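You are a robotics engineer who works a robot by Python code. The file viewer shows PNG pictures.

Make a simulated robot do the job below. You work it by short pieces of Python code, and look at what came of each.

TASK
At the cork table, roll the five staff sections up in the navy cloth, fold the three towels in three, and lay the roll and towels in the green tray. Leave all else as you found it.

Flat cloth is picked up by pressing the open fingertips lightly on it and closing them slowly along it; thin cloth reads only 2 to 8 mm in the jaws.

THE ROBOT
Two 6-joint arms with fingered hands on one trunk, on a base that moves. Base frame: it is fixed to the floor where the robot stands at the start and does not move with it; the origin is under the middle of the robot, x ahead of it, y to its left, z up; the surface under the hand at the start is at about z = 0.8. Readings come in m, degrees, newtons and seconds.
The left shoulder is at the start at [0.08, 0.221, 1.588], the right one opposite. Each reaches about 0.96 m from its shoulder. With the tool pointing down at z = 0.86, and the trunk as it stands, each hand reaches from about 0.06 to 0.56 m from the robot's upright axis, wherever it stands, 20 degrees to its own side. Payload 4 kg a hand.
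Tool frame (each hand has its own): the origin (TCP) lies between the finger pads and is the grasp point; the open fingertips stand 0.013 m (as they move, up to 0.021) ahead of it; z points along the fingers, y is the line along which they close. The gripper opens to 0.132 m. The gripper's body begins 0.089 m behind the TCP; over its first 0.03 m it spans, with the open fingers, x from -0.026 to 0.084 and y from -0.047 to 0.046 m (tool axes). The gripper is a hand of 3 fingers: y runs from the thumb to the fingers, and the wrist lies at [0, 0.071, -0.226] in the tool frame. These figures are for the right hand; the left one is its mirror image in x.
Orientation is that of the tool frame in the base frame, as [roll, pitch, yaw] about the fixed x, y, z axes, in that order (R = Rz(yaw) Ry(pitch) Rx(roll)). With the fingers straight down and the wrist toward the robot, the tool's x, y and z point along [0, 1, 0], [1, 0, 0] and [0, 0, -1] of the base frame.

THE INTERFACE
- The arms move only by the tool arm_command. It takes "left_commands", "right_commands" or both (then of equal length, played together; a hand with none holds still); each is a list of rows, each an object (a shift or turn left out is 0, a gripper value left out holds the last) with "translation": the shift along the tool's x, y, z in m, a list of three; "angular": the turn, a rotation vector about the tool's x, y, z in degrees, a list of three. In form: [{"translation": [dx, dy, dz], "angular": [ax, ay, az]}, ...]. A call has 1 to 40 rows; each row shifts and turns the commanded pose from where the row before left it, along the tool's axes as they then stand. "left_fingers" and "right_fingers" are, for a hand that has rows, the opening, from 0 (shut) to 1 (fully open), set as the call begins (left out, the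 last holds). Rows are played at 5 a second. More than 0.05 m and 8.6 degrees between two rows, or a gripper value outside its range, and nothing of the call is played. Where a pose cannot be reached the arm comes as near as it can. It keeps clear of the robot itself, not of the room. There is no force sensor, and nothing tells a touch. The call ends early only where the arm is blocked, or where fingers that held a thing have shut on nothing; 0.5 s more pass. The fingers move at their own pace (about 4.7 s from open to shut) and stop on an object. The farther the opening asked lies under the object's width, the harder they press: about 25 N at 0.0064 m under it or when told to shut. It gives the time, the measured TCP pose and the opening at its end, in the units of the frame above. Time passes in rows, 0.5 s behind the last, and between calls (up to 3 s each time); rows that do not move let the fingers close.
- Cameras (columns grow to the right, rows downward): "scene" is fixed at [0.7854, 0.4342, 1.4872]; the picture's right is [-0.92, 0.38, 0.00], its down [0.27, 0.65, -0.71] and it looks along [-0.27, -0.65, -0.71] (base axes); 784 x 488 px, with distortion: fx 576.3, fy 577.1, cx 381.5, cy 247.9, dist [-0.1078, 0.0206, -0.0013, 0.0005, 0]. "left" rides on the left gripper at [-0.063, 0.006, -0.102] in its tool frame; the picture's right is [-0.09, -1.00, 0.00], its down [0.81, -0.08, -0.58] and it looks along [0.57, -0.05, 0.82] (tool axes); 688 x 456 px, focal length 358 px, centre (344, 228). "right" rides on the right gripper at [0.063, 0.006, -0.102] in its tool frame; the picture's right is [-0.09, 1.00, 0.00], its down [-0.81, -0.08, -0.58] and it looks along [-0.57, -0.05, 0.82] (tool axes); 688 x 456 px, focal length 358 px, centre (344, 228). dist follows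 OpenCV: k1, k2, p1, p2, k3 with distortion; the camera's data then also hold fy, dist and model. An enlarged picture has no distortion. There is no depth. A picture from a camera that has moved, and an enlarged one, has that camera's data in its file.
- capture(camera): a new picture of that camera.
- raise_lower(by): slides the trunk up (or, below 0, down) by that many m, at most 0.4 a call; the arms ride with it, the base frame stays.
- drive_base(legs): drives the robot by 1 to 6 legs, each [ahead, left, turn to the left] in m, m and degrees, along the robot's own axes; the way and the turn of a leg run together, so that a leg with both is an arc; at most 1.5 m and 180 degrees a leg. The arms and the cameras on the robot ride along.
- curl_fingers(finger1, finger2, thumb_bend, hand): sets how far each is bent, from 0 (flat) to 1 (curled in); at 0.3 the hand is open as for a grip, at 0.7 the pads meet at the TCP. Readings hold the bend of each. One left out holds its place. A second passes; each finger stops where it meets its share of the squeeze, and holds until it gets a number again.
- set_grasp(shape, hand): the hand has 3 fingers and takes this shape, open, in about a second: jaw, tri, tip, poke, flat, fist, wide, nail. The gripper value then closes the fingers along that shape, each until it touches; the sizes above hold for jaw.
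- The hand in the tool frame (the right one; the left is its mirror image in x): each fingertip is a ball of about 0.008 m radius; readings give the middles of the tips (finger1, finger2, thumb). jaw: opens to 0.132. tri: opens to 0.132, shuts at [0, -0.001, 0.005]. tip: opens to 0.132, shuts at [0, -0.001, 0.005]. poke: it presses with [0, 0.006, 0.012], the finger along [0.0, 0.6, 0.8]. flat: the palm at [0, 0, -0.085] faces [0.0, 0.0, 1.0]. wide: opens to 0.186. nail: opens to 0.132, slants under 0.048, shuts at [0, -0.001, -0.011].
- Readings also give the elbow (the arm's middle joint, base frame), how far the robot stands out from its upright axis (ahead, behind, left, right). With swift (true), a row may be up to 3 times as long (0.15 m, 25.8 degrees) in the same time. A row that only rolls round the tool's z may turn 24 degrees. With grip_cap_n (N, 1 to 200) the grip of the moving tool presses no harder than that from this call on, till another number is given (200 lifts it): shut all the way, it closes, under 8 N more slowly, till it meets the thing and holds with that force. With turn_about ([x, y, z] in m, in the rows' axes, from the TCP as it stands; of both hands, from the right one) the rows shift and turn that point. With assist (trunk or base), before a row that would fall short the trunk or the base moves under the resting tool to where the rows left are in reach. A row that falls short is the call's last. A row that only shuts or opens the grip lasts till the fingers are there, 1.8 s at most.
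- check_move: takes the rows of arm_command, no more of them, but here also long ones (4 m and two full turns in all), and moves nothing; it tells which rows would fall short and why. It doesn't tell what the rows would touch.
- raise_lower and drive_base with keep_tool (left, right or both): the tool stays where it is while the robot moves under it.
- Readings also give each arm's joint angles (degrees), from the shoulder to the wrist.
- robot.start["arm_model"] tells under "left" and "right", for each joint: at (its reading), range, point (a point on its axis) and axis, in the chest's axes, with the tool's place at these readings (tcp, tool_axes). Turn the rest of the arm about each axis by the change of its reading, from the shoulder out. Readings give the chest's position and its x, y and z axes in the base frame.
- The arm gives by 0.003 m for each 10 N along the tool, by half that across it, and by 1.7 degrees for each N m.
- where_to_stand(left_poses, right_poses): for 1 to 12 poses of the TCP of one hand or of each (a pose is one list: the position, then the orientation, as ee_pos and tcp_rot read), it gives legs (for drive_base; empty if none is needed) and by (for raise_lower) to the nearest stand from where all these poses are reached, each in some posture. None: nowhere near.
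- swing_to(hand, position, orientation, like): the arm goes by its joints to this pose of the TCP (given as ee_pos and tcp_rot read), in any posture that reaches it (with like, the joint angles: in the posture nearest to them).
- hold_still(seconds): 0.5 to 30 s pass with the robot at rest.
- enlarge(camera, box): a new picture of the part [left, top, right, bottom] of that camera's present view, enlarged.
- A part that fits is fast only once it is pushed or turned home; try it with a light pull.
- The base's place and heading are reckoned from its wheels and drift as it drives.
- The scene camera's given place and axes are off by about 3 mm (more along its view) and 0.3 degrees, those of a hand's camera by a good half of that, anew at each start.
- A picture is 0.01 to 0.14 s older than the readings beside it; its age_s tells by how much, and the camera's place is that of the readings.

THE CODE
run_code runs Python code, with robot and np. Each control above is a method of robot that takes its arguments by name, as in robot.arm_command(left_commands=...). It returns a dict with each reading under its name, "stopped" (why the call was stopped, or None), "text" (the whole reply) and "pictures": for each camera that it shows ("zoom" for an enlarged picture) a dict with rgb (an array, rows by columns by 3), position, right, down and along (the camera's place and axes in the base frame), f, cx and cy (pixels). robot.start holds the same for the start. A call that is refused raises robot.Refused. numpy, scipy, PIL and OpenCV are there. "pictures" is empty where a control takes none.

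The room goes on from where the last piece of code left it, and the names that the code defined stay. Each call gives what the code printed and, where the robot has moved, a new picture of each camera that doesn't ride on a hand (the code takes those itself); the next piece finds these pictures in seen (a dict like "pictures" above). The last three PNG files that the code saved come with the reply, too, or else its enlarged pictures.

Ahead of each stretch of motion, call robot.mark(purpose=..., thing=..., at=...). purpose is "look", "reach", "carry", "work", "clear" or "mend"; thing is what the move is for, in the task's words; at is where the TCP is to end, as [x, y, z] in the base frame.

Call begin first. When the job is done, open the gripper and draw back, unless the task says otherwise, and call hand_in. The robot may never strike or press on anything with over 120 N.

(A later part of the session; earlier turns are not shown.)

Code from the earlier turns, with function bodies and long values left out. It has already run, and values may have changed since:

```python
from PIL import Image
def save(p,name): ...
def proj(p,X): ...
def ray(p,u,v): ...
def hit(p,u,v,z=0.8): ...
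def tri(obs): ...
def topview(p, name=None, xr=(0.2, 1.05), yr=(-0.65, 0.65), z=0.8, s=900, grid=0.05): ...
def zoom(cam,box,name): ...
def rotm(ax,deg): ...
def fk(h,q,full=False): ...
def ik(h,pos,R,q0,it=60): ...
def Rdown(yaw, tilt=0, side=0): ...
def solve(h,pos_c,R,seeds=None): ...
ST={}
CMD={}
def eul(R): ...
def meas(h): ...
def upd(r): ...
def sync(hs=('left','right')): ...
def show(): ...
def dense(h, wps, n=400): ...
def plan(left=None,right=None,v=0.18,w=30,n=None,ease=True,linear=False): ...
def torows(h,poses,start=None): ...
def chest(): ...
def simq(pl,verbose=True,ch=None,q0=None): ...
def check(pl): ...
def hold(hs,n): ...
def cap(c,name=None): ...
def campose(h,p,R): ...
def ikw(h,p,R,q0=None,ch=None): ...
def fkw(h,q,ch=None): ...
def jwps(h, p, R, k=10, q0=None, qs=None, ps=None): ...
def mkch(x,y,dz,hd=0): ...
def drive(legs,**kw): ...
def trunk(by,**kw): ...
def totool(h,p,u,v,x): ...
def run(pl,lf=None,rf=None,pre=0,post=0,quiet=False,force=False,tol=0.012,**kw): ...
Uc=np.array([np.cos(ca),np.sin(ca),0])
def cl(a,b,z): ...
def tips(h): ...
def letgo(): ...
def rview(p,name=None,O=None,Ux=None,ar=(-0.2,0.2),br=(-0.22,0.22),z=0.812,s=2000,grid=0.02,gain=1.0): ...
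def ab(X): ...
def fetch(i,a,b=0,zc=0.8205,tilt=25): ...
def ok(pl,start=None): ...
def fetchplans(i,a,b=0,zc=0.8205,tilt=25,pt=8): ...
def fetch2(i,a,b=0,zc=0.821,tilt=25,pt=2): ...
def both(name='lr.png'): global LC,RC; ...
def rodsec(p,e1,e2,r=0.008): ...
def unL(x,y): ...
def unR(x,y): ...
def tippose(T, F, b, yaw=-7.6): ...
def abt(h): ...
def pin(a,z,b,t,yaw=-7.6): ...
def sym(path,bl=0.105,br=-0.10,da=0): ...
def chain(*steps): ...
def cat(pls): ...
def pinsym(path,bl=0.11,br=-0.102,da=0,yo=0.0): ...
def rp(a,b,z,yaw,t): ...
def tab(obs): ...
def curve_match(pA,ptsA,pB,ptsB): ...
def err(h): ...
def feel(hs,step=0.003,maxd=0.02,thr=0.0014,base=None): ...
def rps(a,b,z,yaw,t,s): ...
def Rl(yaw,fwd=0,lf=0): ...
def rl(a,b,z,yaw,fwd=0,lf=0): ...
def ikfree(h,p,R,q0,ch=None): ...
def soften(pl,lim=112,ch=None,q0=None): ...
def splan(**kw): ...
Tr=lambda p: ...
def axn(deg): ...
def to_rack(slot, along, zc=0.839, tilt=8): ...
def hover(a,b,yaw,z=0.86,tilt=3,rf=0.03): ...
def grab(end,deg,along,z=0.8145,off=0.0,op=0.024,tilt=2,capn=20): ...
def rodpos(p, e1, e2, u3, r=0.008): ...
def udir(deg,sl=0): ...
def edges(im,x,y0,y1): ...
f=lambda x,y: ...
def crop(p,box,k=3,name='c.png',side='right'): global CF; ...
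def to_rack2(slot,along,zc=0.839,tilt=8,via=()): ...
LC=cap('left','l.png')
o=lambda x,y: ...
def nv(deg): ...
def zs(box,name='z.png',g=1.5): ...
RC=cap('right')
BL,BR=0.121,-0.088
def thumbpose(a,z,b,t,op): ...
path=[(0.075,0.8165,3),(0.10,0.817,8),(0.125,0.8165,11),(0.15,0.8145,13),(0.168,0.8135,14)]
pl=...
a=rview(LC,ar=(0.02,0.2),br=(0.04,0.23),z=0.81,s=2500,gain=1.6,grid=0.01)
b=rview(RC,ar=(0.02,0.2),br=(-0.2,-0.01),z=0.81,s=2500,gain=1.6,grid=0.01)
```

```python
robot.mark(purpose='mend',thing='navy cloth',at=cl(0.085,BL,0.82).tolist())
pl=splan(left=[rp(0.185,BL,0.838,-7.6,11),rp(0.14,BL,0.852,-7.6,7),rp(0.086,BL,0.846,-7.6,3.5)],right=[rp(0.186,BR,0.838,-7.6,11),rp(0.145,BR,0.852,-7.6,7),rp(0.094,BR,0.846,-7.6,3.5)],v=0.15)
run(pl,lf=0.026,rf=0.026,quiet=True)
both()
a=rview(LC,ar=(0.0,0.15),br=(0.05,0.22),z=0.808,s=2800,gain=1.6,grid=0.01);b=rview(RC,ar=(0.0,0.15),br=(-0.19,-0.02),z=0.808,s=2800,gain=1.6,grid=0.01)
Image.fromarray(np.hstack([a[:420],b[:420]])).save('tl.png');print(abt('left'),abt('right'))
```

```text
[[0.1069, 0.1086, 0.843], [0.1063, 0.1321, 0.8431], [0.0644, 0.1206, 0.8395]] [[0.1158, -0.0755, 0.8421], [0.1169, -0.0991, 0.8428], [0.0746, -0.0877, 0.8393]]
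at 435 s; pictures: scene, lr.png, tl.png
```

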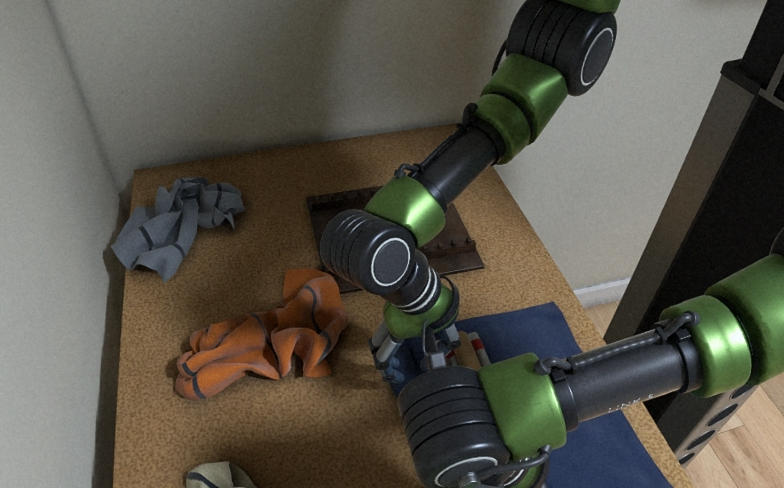

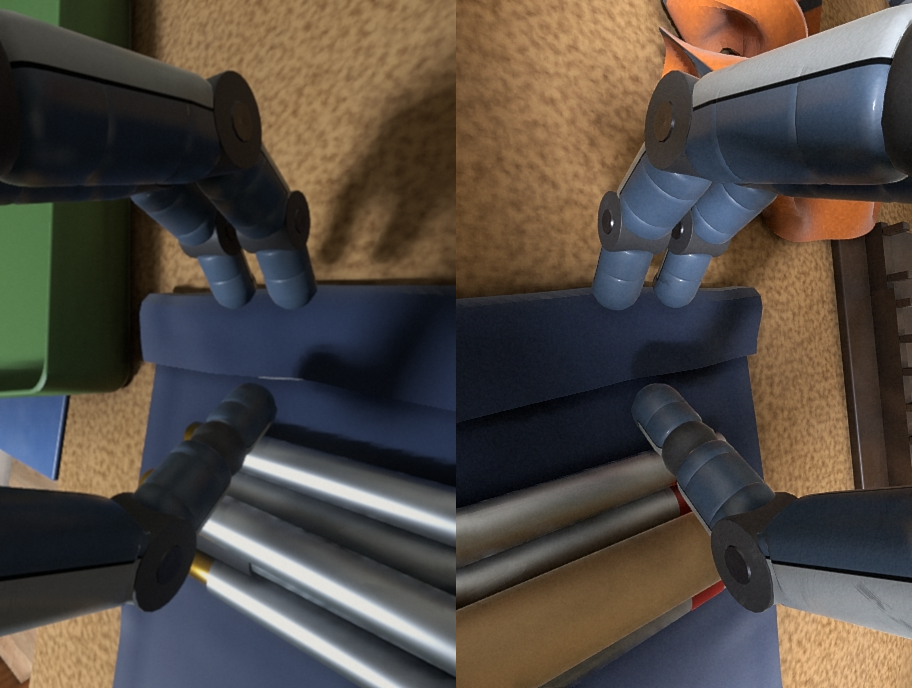

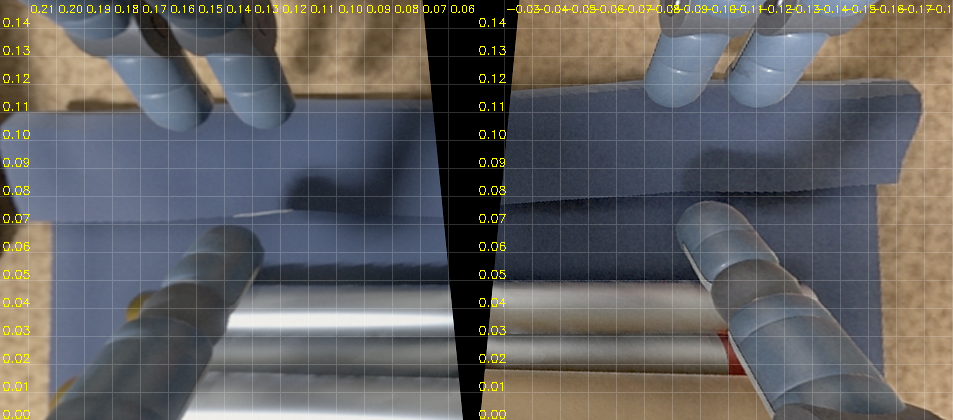

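```python
op=0.021
run(plan(left=[thumbpose(0.064,0.826,BL,5,op),thumbpose(0.064,0.8125,BL,6,op)],right=[thumbpose(0.0705,0.826,BR,5,op),thumbpose(0.0705,0.8122,BR,6,op)],v=0.05),lf=op,rf=op,quiet=True)
print(abt('left'),err('left'),abt('right'),err('right'));both('a.png')
pl={h:[(CMD[h][0]+Uc*0.0085*k/3,CMD[h][1]) for k in(1,2,3)] for h in CMD}
run(pl,lf=0,rf=0,grip_cap_n=20,post=1,quiet=True)
print(ST['left_width'],ST['right_width'],abt('left'),abt('right'));both()
```

```text
[[0.1005, 0.109, 0.8148], [0.1004, 0.1328, 0.8144], [0.0627, 0.1202, 0.8131]] [ 0.    -0.     0.001] [[0.1091, -0.076, 0.8157], [0.1083, -0.0991, 0.8154], [0.0715, -0.0876, 0.8129]] [0.002 0.001 0.001]
0.0 0.0 [[0.0976, 0.1089, 0.8133], [0.0972, 0.1326, 0.8143], [0.0827, 0.1207, 0.8119]] [[0.1054, -0.0743, 0.8135], [0.1056, -0.0986, 0.8133], [0.085, -0.0873, 0.8131]]
at 438 s; pictures: scene, a.png, lr.png
```

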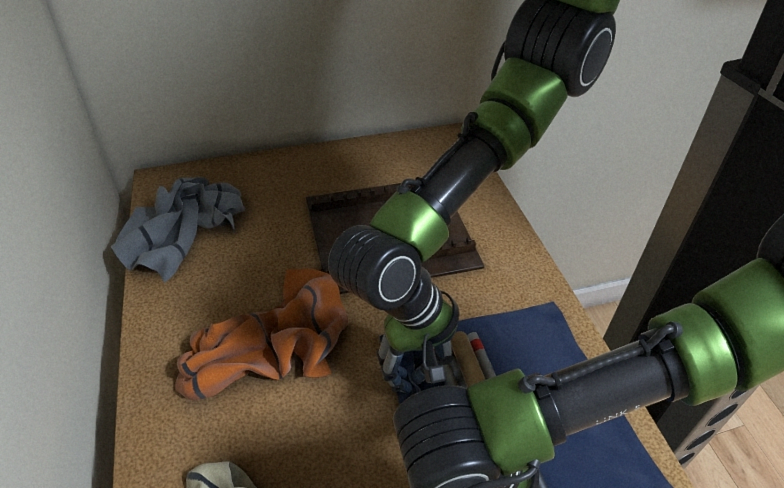

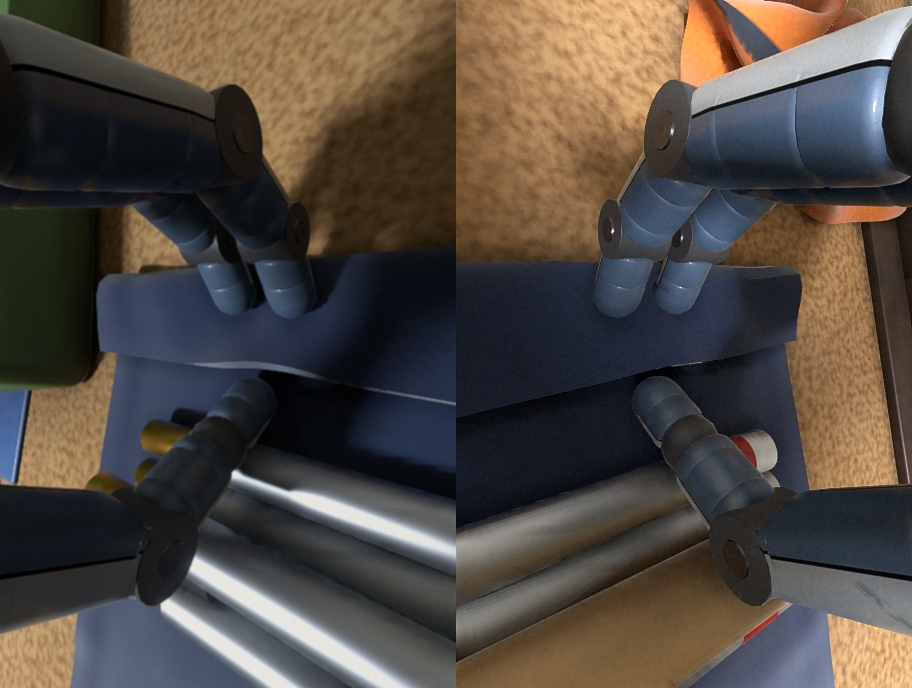

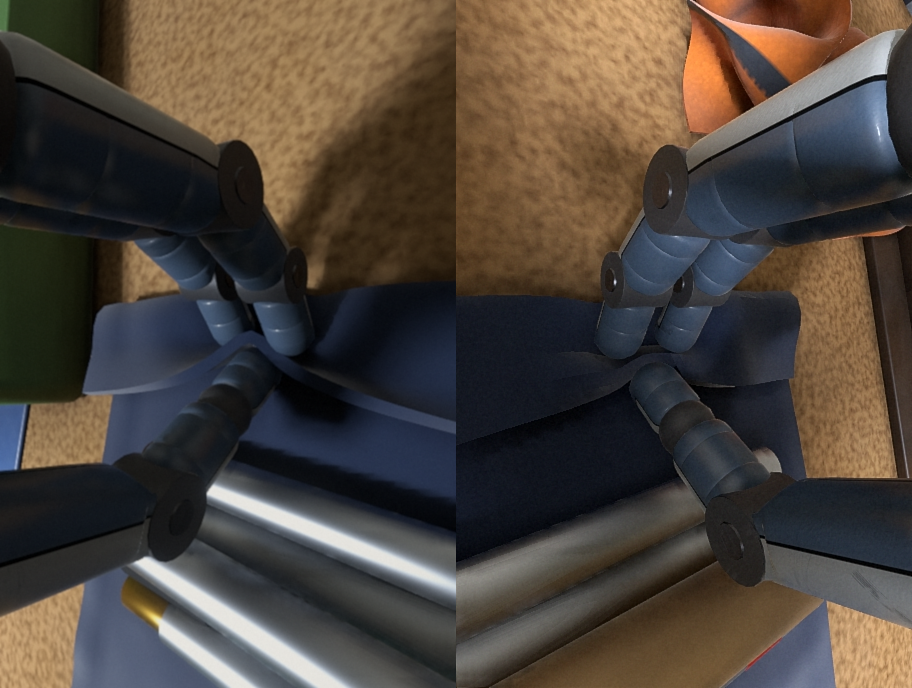

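```python
robot.mark(purpose='work',thing='navy cloth',at=cl(-0.012,BL,0.86).tolist())
path=[(0.093,0.835,6),(0.082,0.866,10),(0.05,0.884,17),(0.015,0.879,26),(-0.012,0.859,33)]
pl=plan(left=[pin(a,z,BL,t) for a,z,t in path],right=[pin(a+0.002,z,BR,t) for a,z,t in path],v=0.08,w=25)
run(pl);both();zs([330,290,640,488])
```

```text
t 441.6 stopped None base [0.1813, 0.1057, 0.2] chest z 1.5583
  left [0.503 0.28  0.865] [147.1, 0.1, 82.4] w 0.0 q [-12.6, -27.3, 0.0, 104.2, 0.7, -84.0, 4.7] err [-0.3 -0.6  0.6]
  right [0.479 0.074 0.865] [147.0, 0.1, 82.2] w 0.0 q [-51.2, -18.0, 0.0, 98.0, 6.0, -83.7, 58.3] err [1.5 0.6 0.4]
at 442 s; pictures: scene, lr.png, z.png
```

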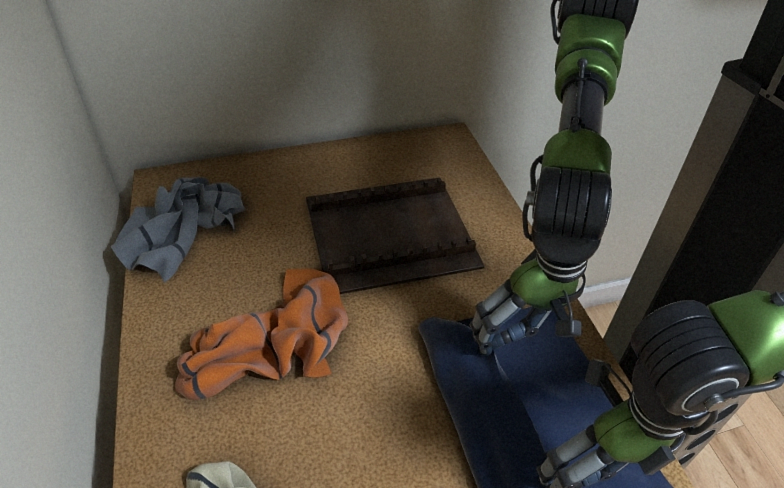

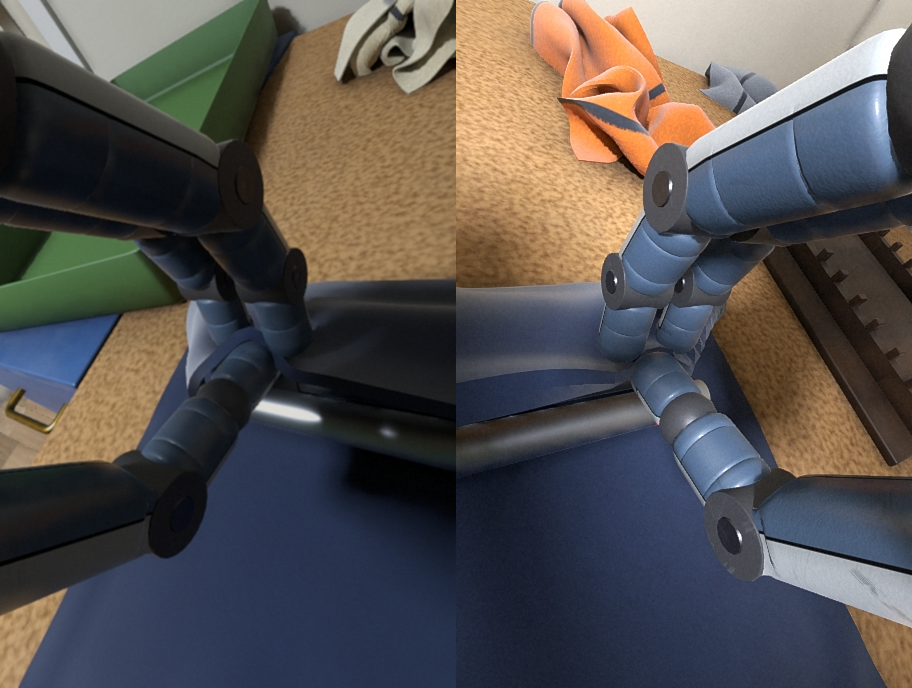

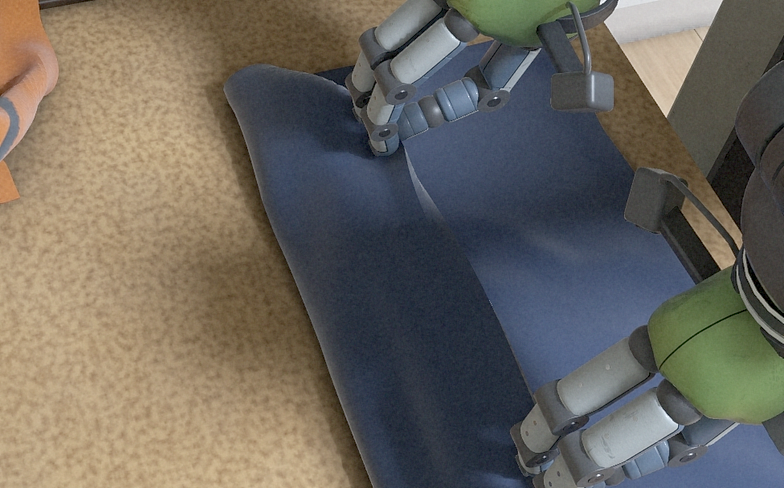

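```python
run(plan(left=[pin(-0.025,0.847,BL,34)],right=[pin(-0.025,0.847,BR,34)],n=3),quiet=True)
robot.mark(purpose='reach',thing='navy cloth',at=cl(-0.158,BL,0.8135).tolist())
path=[(-0.031,0.85,32),(-0.05,0.853,24),(-0.075,0.858,15)]
pl=plan(left=[pin(a,z,BL,t) for a,z,t in path],right=[pin(a,z,BR,t) for a,z,t in path],n=6)
run(pl,lf=0.034,rf=0.034,pre=1,quiet=True)
run(plan(**sym([(-0.125,0.852,7),(-0.158,0.832,4)],BL,BR,0.008),v=0.17),lf=0.032,rf=0.032,quiet=True)
both()
a=rview(LC,ar=(-0.21,-0.06),br=(0.04,0.22),z=0.804,s=2500,gain=1.4,grid=0.01);b=rview(RC,ar=(-0.21,-0.06),br=(-0.19,-0.01),z=0.804,s=2500,gain=1.4,grid=0.01)
Image.fromarray(np.hstack([a[:370],b[:370]])).save('tl.png');print(abt('left'),abt('right'))
z=zs([360,300,620,488]);rview(z,'v1.png',ar=(-0.08,0.1),br=(-0.2,0.1),s=3000,z=0.815,gain=1.8,grid=0.01)
```

```text
[[-0.1343, 0.109, 0.8272], [-0.1345, 0.1329, 0.8273], [-0.1829, 0.1209, 0.8266]] [[-0.1247, -0.0752, 0.828], [-0.1254, -0.0985, 0.8286], [-0.1741, -0.0874, 0.8258]]
at 447 s; pictures: scene, tl.png, z.png, v1.png
```

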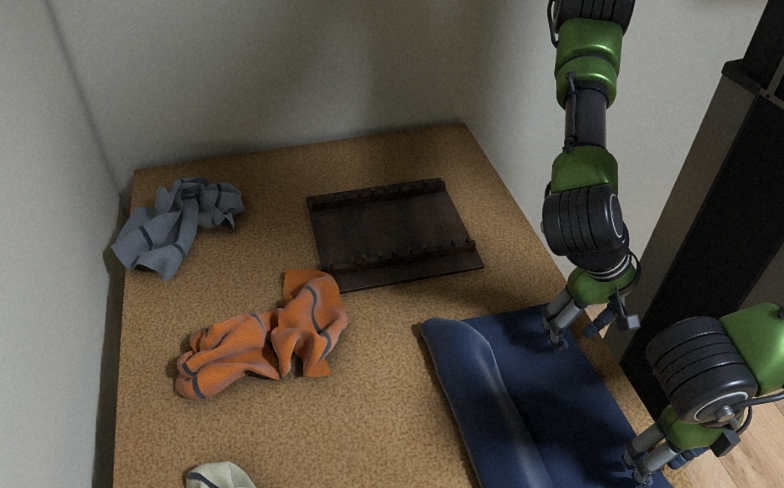

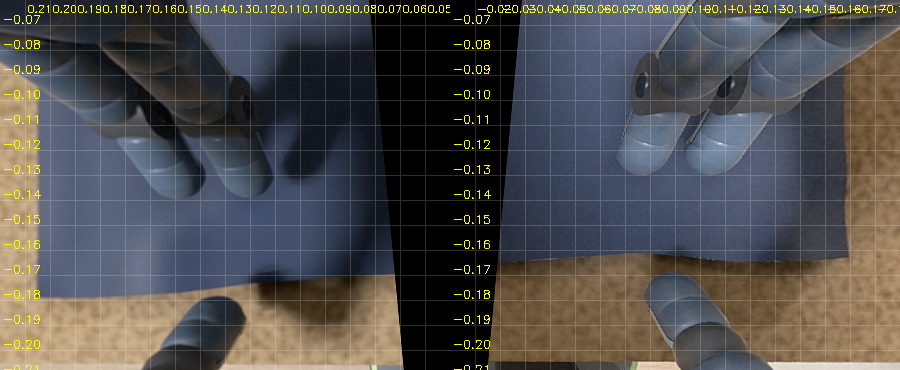

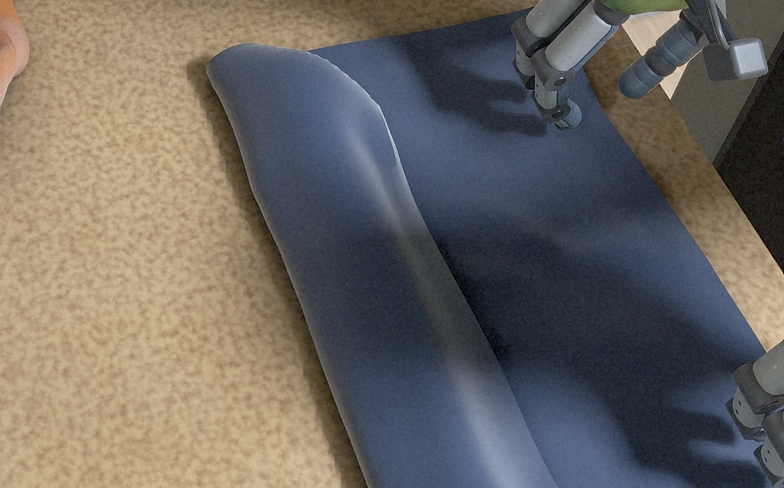

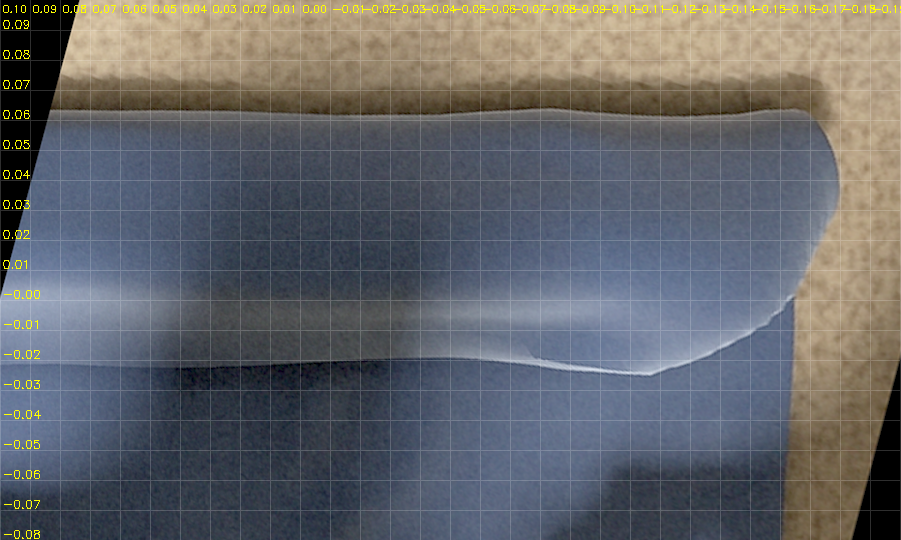

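```python
for t in (-5,-10,-15,-20,-25):
    pz=pinsym([(0.076,0.819,t)],BL,BR)
    o=[]
    for h in pz:
        for dz in (0,0.015,0.03,0.045):
            c,A=chest();c=c+[0,0,dz]
            q,e=ikfree(h,*pz[h][0],np.array([-15,10,0,55,10,-110,15.]),(c,A));o.append('%s dz%.3f q4 %.0f q6 %.0f e%.3f'%(h[0],dz,q[3],q[5],e))
    print(t,o)
```

```text
-5 ['l dz0.000 q4 54 q6 -113 e0.000', 'l dz0.015 q4 48 q6 -110 e0.000', 'l dz0.030 q4 42 q6 -105 e0.000', 'l dz0.045 q4 33 q6 -100 e0.000', 'r dz0.000 q4 55 q6 -108 e0.000', 'r dz0.015 q4 50 q6 -105 e0.000', 'r dz0.030 q4 43 q6 -101 e0.000', 'r dz0.045 q4 35 q6 -96 e0.000']
-10 ['l dz0.000 q4 44 q6 -114 e0.000', 'l dz0.015 q4 37 q6 -109 e0.000', 'l dz0.030 q4 26 q6 -103 e0.000', 'l dz0.045 q4 2 q6 -85 e0.007', 'r dz0.000 q4 47 q6 -110 e0.000', 'r dz0.015 q4 40 q6 -105 e0.000', 'r dz0.030 q4 30 q6 -100 e0.000', 'r dz0.045 q4 14 q6 -91 e0.004']
-15 ['l dz0.000 q4 30 q6 -112 e0.000', 'l dz0.015 q4 5 q6 -98 e0.004', 'l dz0.030 q4 22 q6 -106 e0.017', 'l dz0.045 q4 22 q6 -106 e0.029', 'r dz0.000 q4 35 q6 -109 e0.000', 'r dz0.015 q4 22 q6 -102 e0.000', 'r dz0.030 q4 22 q6 -102 e0.012', 'r dz0.045 q4 22 q6 -101 e0.024']
-20 ['l dz0.000 q4 22 q6 -113 e0.015', 'l dz0.015 q4 22 q6 -112 e0.026', 'l dz0.030 q4 22 q6 -112 e0.037', 'l dz0.045 q4 22 q6 -111 e0.049', 'r dz0.000 q4 25 q6 -109 e0.006', 'r dz0.015 q4 22 q6 -108 e0.020', 'r dz0.030 q4 22 q6 -107 e0.031', 'r dz0.045 q4 22 q6 -106 e0.043']
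-25 ['l dz0.000 q4 22 q6 -118 e0.035', 'l dz0.015 q4 22 q6 -118 e0.047', 'l dz0.030 q4 22 q6 -117 e0.058', 'l dz0.045 q4 22 q6 -116 e0.069', 'r dz0.000 q4 22 q6 -113 e0.028', 'r dz0.015 q4 22 q6 -113 e0.040', 'r dz0.030 q4 22 q6 -112 e0.052', 'r dz0.045 q4 22 q6 -111 e0.063']
at 447 s; pictures: none, as the robot has not moved
```

```python
run(plan(**sym([(-0.159,0.8135,3.5)],BL,BR,0.009),n=3),quiet=True);print(abt('left'),abt('right'))
robot.mark(purpose='work',thing='navy cloth',at=cl(0.076,BL,0.84).tolist())
run(plan(**sym([(-0.146,0.8135,3.5)],BL,BR,0.009),n=5,ease=False),lf=0,rf=0,grip_cap_n=20,post=1,quiet=True)
print(ST['left_width'],ST['right_width']);both('a.png')
path=[(-0.138,0.83,5),(-0.115,0.866,10),(-0.075,0.898,16),(-0.028,0.912,19),(0.022,0.905,17),(0.055,0.883,10),(0.071,0.858,4),(0.076,0.84,0)]
pl=plan(**pinsym(path,BL,BR,0.004),v=0.13);print(ok(pl))
run(pl);both();zs([330,290,640,488])
```

```text
[[-0.1344, 0.1091, 0.8111], [-0.1357, 0.1328, 0.8111], [-0.1841, 0.1208, 0.8109]] [[-0.1247, -0.0757, 0.812], [-0.1242, -0.099, 0.8117], [-0.1744, -0.0876, 0.81]]
0.0 0.0
left hand would fall short: row 12, 13 (row 12: joint 5 at its end (1 is at the shoulder); short by 0.011 m and 3.0 degrees; no clear posture reaches the last pose from here; it does with the base 0.0 m ahead and 0.1 to the left; it does with the tool turned b
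left n 15 maxerr 0.0108@12 qmin [ -13.  -29.    0.   67.    1. -115.    2.] qmax [ -10.    8.    0.  112.    3. -106.    5.] maxstep 10.0 end elbow/wrist [[0.34, 0.31, 1.19], [0.66, 0.26, 1.07]]
right n 15 maxerr 0.0000@0 qmin [ -53.  -19.    0.   66.   16. -111.   32.] qmax [-23.   9.   0. 107.  31. -92.  59.] maxstep 10.0 end elbow/wrist [[0.34, -0.07, 1.19], [0.64, 0.05, 1.07]]
Traceback (most recent call last):
  File "code166", line 8, in <module>
    run(pl);both();zs([330,290,640,488])
    ~~~^^^^
  File "code14", line 13, in run
    simq(pl);raise RuntimeError(t[:700])
             ^^^^^^^^^^^^^^^^^^^^^^^^^^^
RuntimeError: left hand would fall short: row 12, 13 (row 12: joint 5 at its end (1 is at the shoulder); short by 0.011 m and 3.0 degrees; no clear posture reaches the last pose from here; it does with the base 0.0 m ahead and 0.1 to the left; it does with the tool turned by [9.0, -12.0, 0.0] degrees about the base axes; with assist the robot looks for a place from which the rows are in reach)
left fingertips at the last pose, as now bent (base frame): [[0.594, 0.256, 0.84], [0.598, 0.28, 0.84], [0.581, 0.27, 0.841]]
right fingertips at the last pose, as now bent (base frame): [[0.576, 0.073, 0.84], [0.572, 0.049, 0.839], [0.56, 0.063, 0.841]]
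at 450 s; pictures: scene, a.png
```

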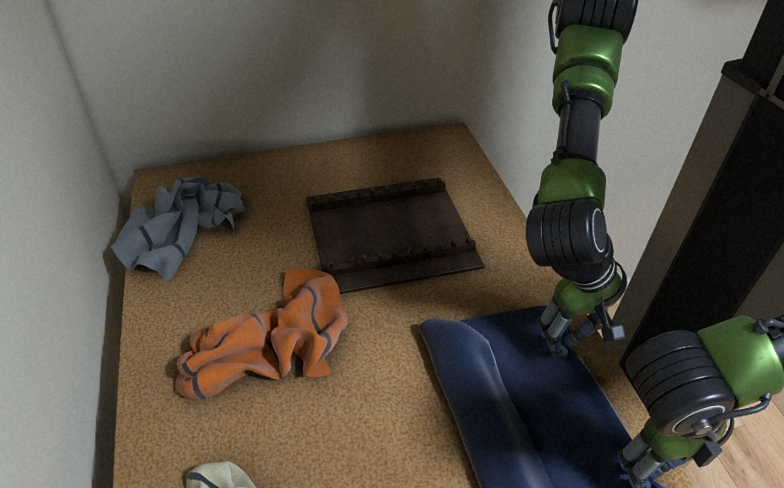

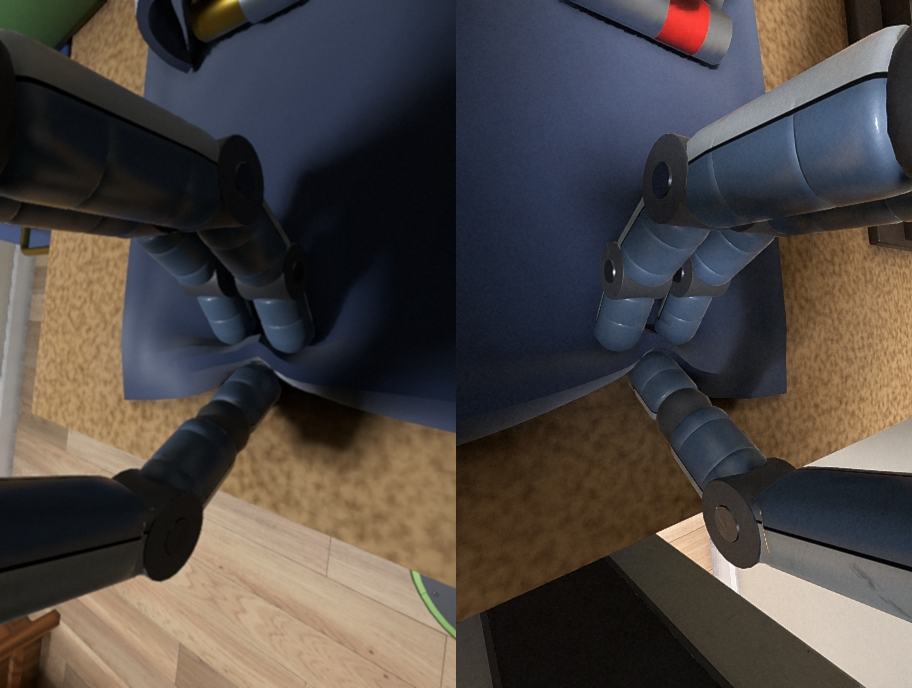

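```python
path=[(-0.138,0.83,5),(-0.115,0.866,11),(-0.075,0.898,18),(-0.028,0.912,22),(0.022,0.905,20),(0.055,0.883,14),(0.071,0.858,8),(0.076,0.84,3)]
pl=plan(**pinsym(path,BL,BR,0.004),v=0.13);print(ok(pl))
run(pl);both();zs([330,290,640,488])
```

```text
OK
t 453.6 stopped None base [0.1813, 0.1057, 0.2] chest z 1.5583
  left [0.591 0.269 0.845] [176.9, 0.0, 82.3] w 0.0 q [-10.1, 5.0, 0.0, 72.1, 1.4, -113.9, 2.3] err [ 0.3 -0.2 -0.2]
  right [0.568 0.062 0.845] [177.0, 0.0, 82.2] w 0.0 q [-24.4, 5.9, 0.0, 71.0, 19.8, -108.2, 33.3] err [1.  1.  0.3]
at 454 s; pictures: scene, lr.png, z.png
```

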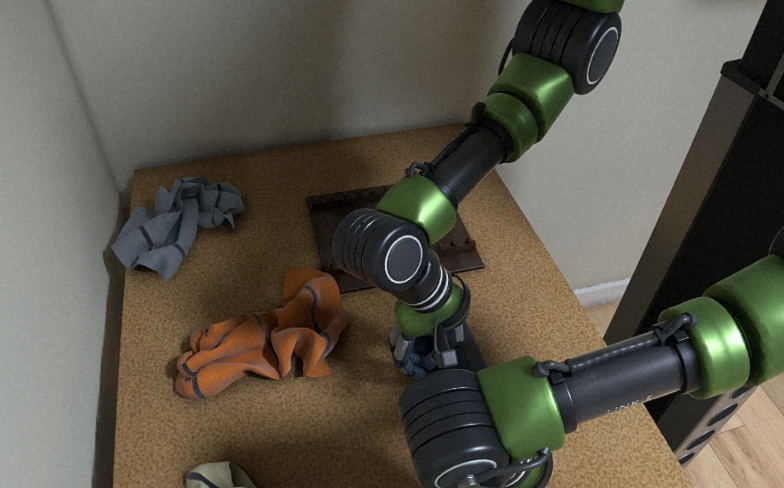

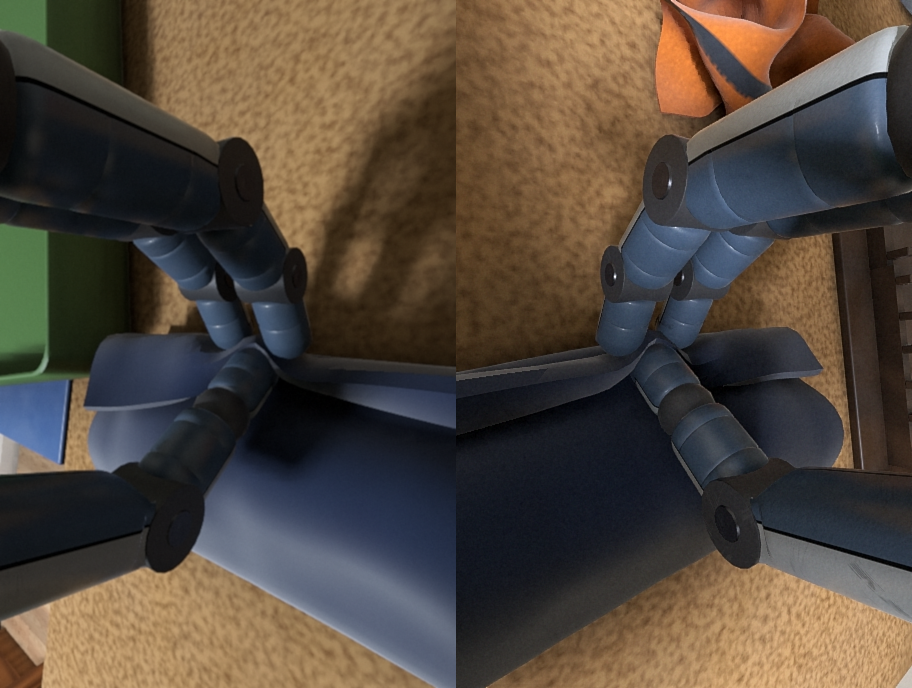

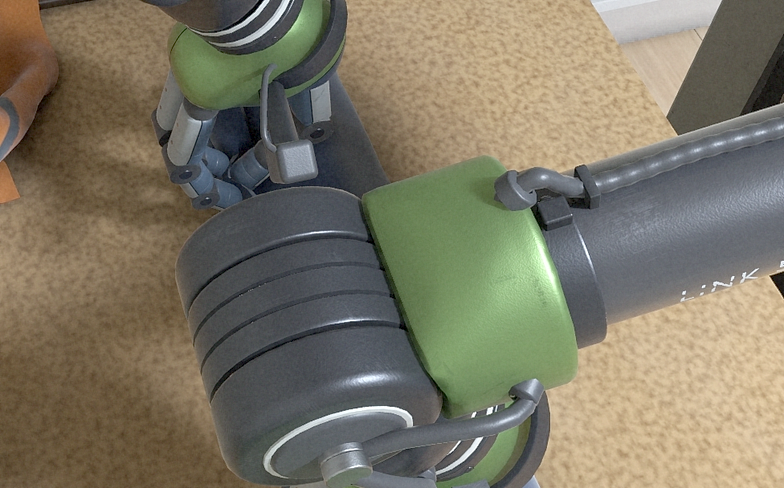

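```python
a=rview(LC,ar=(-0.05,0.13),br=(0.04,0.24),z=0.82,s=2500,gain=1.6,grid=0.01);b=rview(RC,ar=(-0.05,0.13),br=(-0.21,-0.01),z=0.82,s=2500,gain=1.6,grid=0.01)
Image.fromarray(np.hstack([a[:450],b[:450]])).save('tl.png');print(abt('left'),abt('right'),ab(LC['position']))
```

```text
[[0.0816, 0.1087, 0.8394], [0.081, 0.1337, 0.8404], [0.0665, 0.1204, 0.8398]] [[0.0871, -0.0749, 0.841], [0.0863, -0.0991, 0.8401], [0.0727, -0.0869, 0.8412]] [0.076 0.058 0.948]
at 454 s; pictures: tl.png
```

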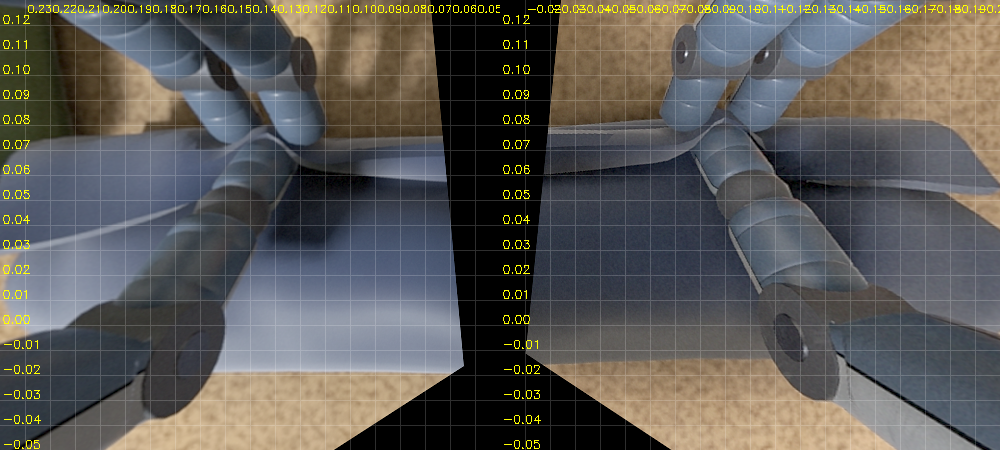

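```python
run(plan(**pinsym([(0.087,0.831,2)],BL,BR,0.003),n=3),quiet=True)
path=[(0.086,0.829,2),(0.098,0.82,3),(0.114,0.814,4),(0.13,0.8135,5)]
pl=plan(left=[thumbpose(a,z,BL,t,0.024) for a,z,t in path],right=[thumbpose(a+0.003,z,BR,t,0.024) for a,z,t in path],n=7)
run(pl,lf=0.024,rf=0.024,quiet=True)
robot.mark(purpose='reach',thing='roll',at=cl(0.033,BL,0.82).tolist())
pl=splan(**sym([(0.152,0.845,6),(0.12,0.885,13),(0.05,0.89,15),(0.035,0.88,14)],BL-0.003,BR+0.002),v=0.1)
run(pl,lf=0.105,rf=0.105,quiet=True)
both()
a=rview(LC,ar=(-0.05,0.13),br=(0.04,0.24),z=0.815,s=2500,gain=1.6,grid=0.01);b=rview(RC,ar=(-0.05,0.13),br=(-0.21,-0.01),z=0.815,s=2500,gain=1.6,grid=0.01)
Image.fromarray(np.hstack([a[:450],b[:450]])).save('tl.png');zs([330,280,640,488])
```

```text
at 460 s; pictures: scene, lr.png, tl.png, z.png
```

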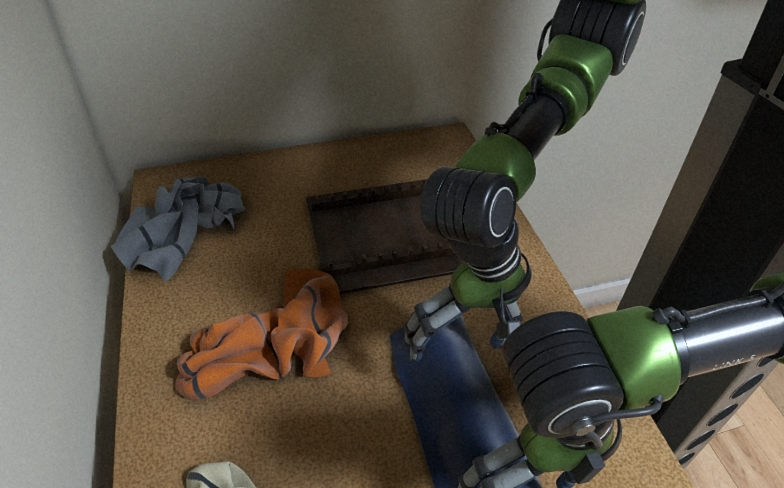

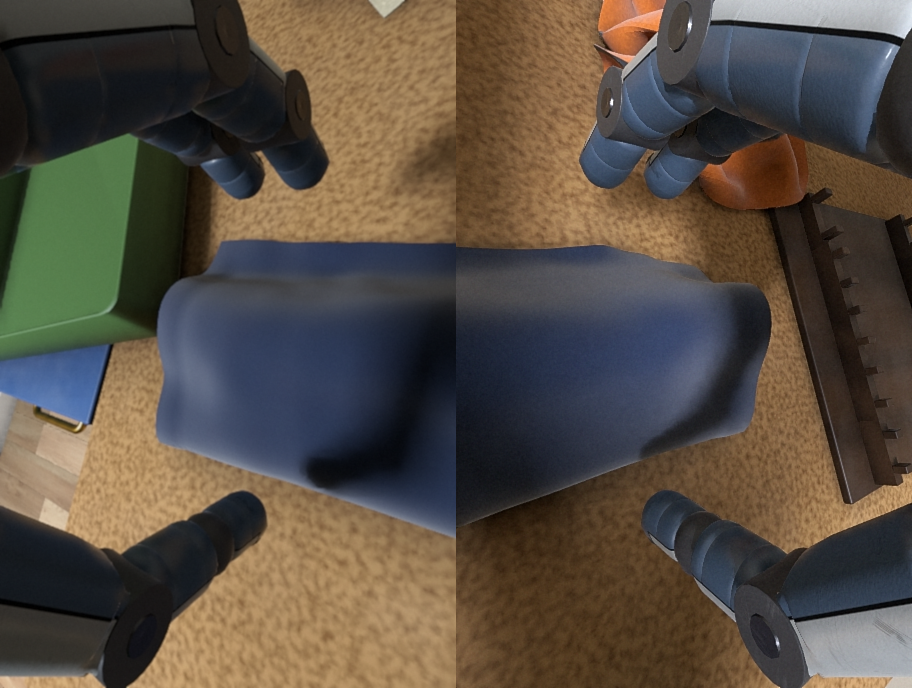

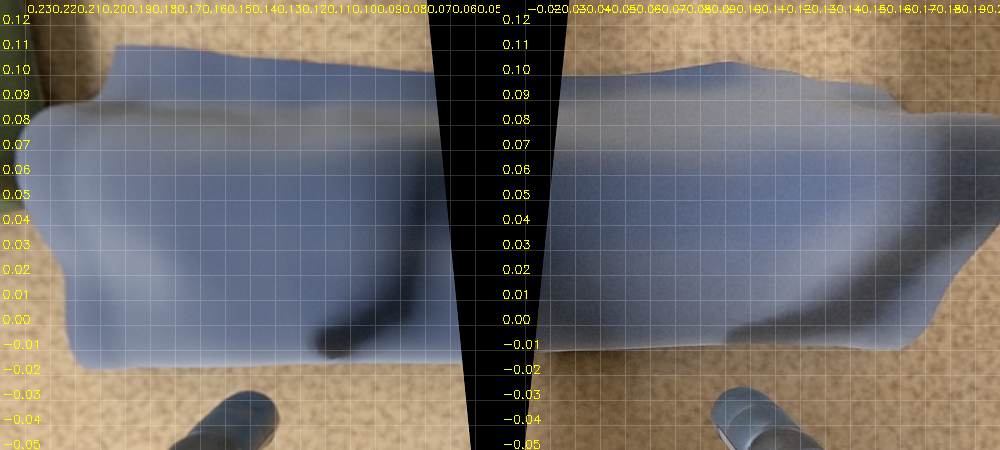

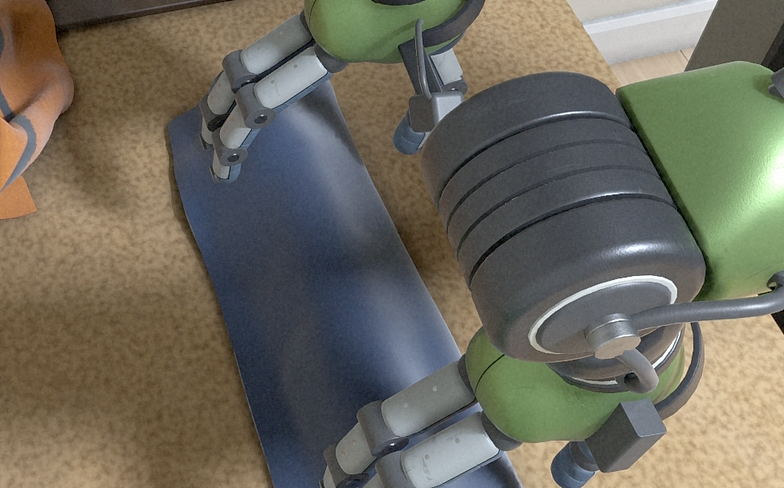

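```python
GL,GR=BL-0.004,BR+0.003
run(plan(**sym([(0.038,0.85,6),(0.0385,0.8172,0.3)],GL,GR,0.001),v=0.08),lf=0.108,rf=0.108,quiet=True);print(abt('left'),abt('right'));both('a.png')
robot.mark(purpose='work',thing='roll',at=cl(0.023,GL,0.817).tolist())
for op,a in [(0.093,0.032),(0.078,0.0265),(0.063,0.022)]:
    run(plan(**sym([(a,0.8172,0.3)],GL,GR,0.002),n=2,ease=False),lf=op,rf=op,grip_cap_n=14,quiet=True)
print(ST['left_width'],ST['right_width'],abt('left'),abt('right'));both()
```

```text
[[0.1005, 0.1047, 0.8124], [0.1008, 0.1285, 0.812], [-0.0243, 0.1165, 0.812]] [[0.1024, -0.0721, 0.8115], [0.1025, -0.0962, 0.8119], [-0.0224, -0.0842, 0.8129]]
0.0724 0.0695 [[0.0699, 0.105, 0.8121], [0.0698, 0.1283, 0.8125], [-0.0205, 0.1172, 0.8126]] [[0.0694, -0.0719, 0.8117], [0.0708, -0.0959, 0.8126], [-0.0169, -0.0846, 0.8121]]
at 466 s; pictures: scene, a.png, lr.png
```

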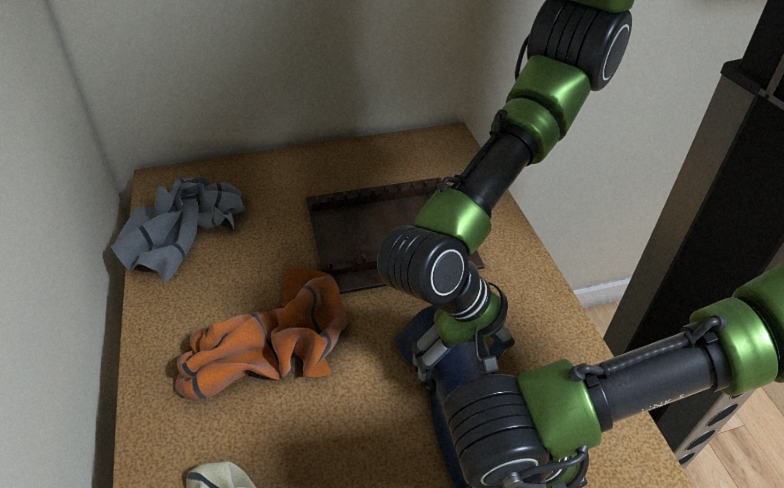

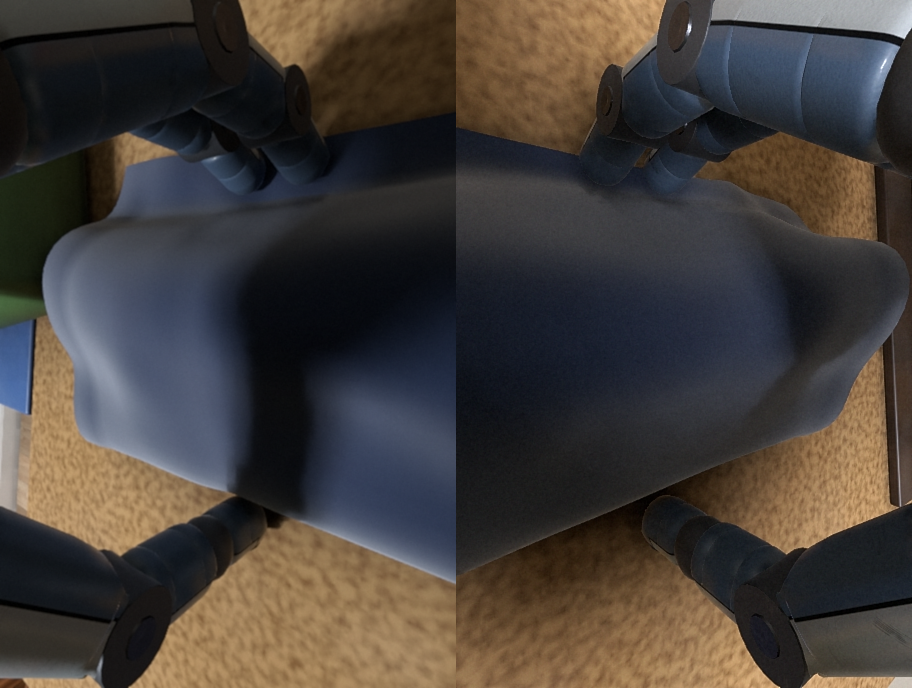

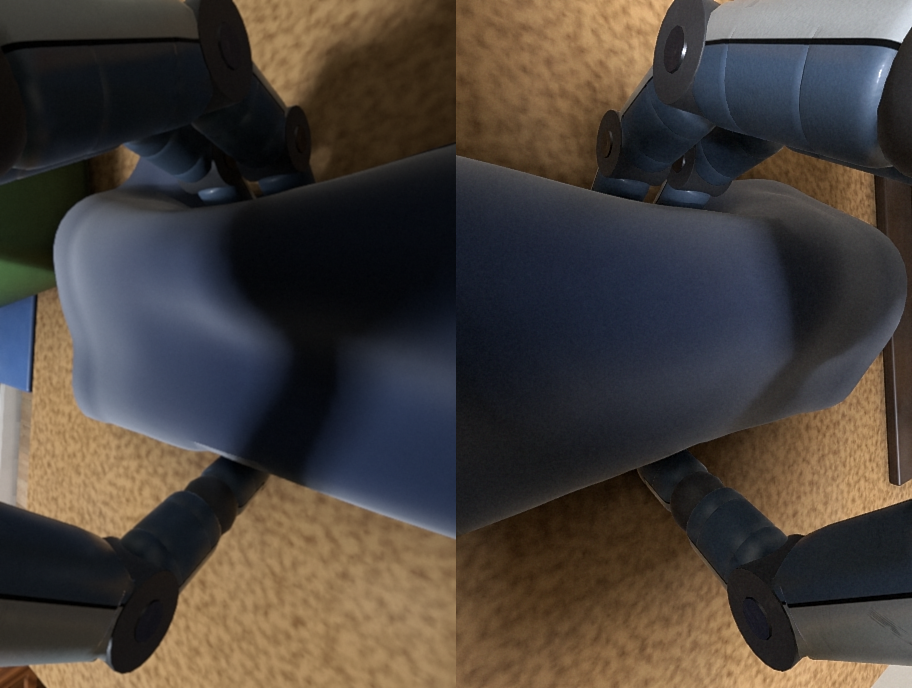

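```python
robot.mark(purpose='mend',thing='navy cloth',at=cl(0.095,BL,0.82).tolist())
run(plan(**sym([(0.034,0.819,0.5),(0.038,0.822,1)],GL,GR,0.002),n=4,ease=False),lf=0.112,rf=0.112,quiet=True)
run(splan(**sym([(0.04,0.85,6),(0.05,0.885,14)],GL,GR,0.002),v=0.1),quiet=True)
run(splan(**sym([(0.08,0.888,14),(0.10,0.875,11)],BL,BR),n=11),lf=0.03,rf=0.03,quiet=True)
both()
a=rview(LC,ar=(-0.05,0.15),br=(0.04,0.24),z=0.806,s=2500,gain=1.6,grid=0.01);b=rview(RC,ar=(-0.05,0.15),br=(-0.21,-0.01),z=0.806,s=2500,gain=1.6,grid=0.01)
Image.fromarray(np.hstack([a[:500],b[:500]])).save('tl.png');zs([330,280,640,488])
```

```text
at 471 s; pictures: scene, lr.png, tl.png, z.png
```

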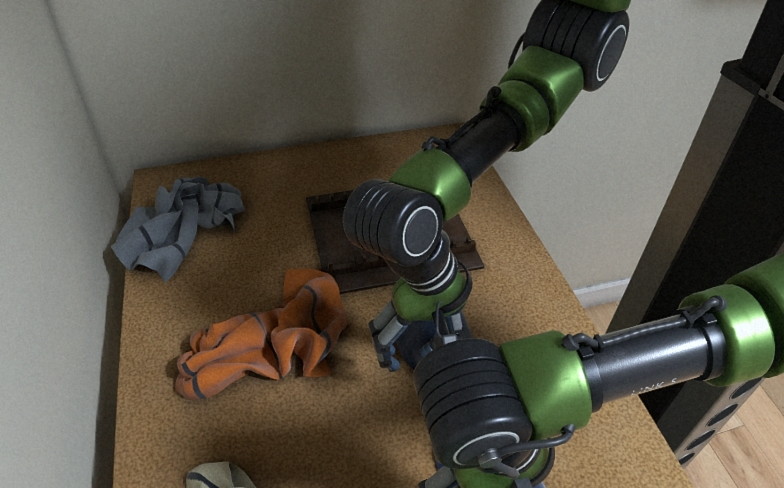

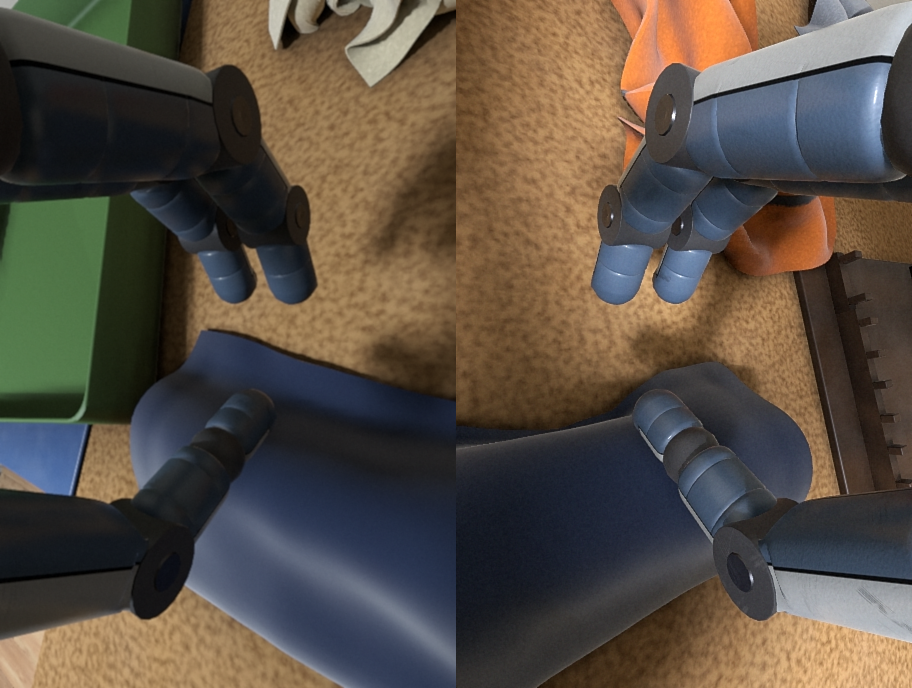

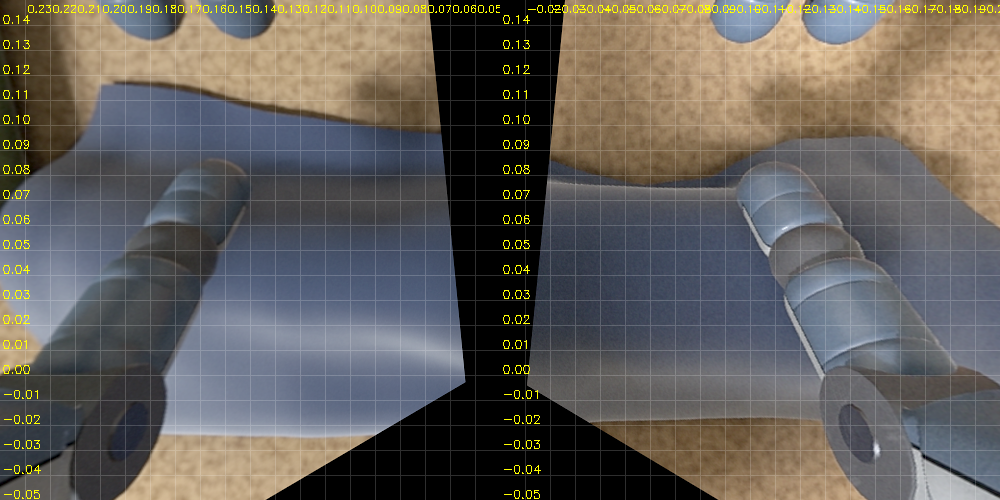

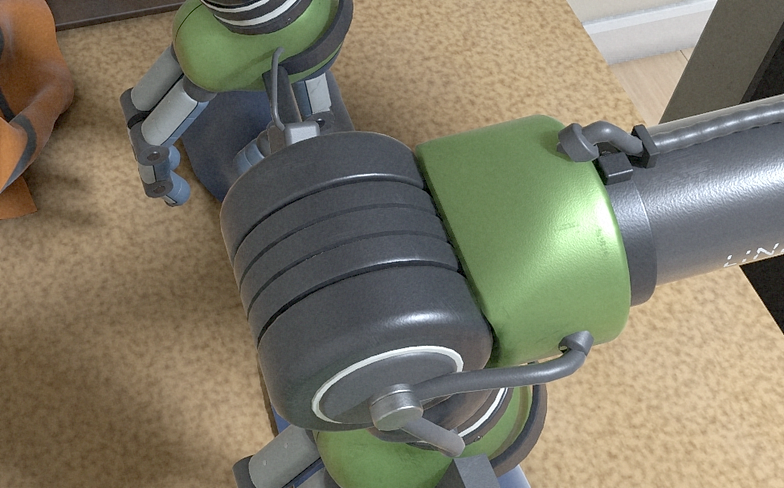

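```python
op=0.019;BL2=0.135
run(plan(left=[thumbpose(0.088,0.84,BL2,3,op),thumbpose(0.0855,0.8125,BL2,-1,op)],v=0.08),lf=op,quiet=True);print(abt('left'),err('left'))
p,R=CMD['left']
run({'left':[(p-Uc*0.008*k/3,R) for k in(1,2,3)]},lf=0,grip_cap_n=20,post=1,quiet=True);print(ST['left_width'],abt('left'))
both('a.png')
run(splan(left=[pin(0.092,0.835,BL2,3),pin(0.075,0.868,BL2,10),pin(0.05,0.895,BL2,17)],v=0.1),quiet=True)
both();zs([330,280,640,488])
```

```text
[[0.1192, 0.1224, 0.8106], [0.1207, 0.1467, 0.8116], [0.0849, 0.1353, 0.8122]] [-0. -0. -0.]
0.0 [[0.1006, 0.1225, 0.8101], [0.1011, 0.1474, 0.8114], [0.0859, 0.1353, 0.8121]]
at 476 s; pictures: scene, a.png, lr.png, z.png
```

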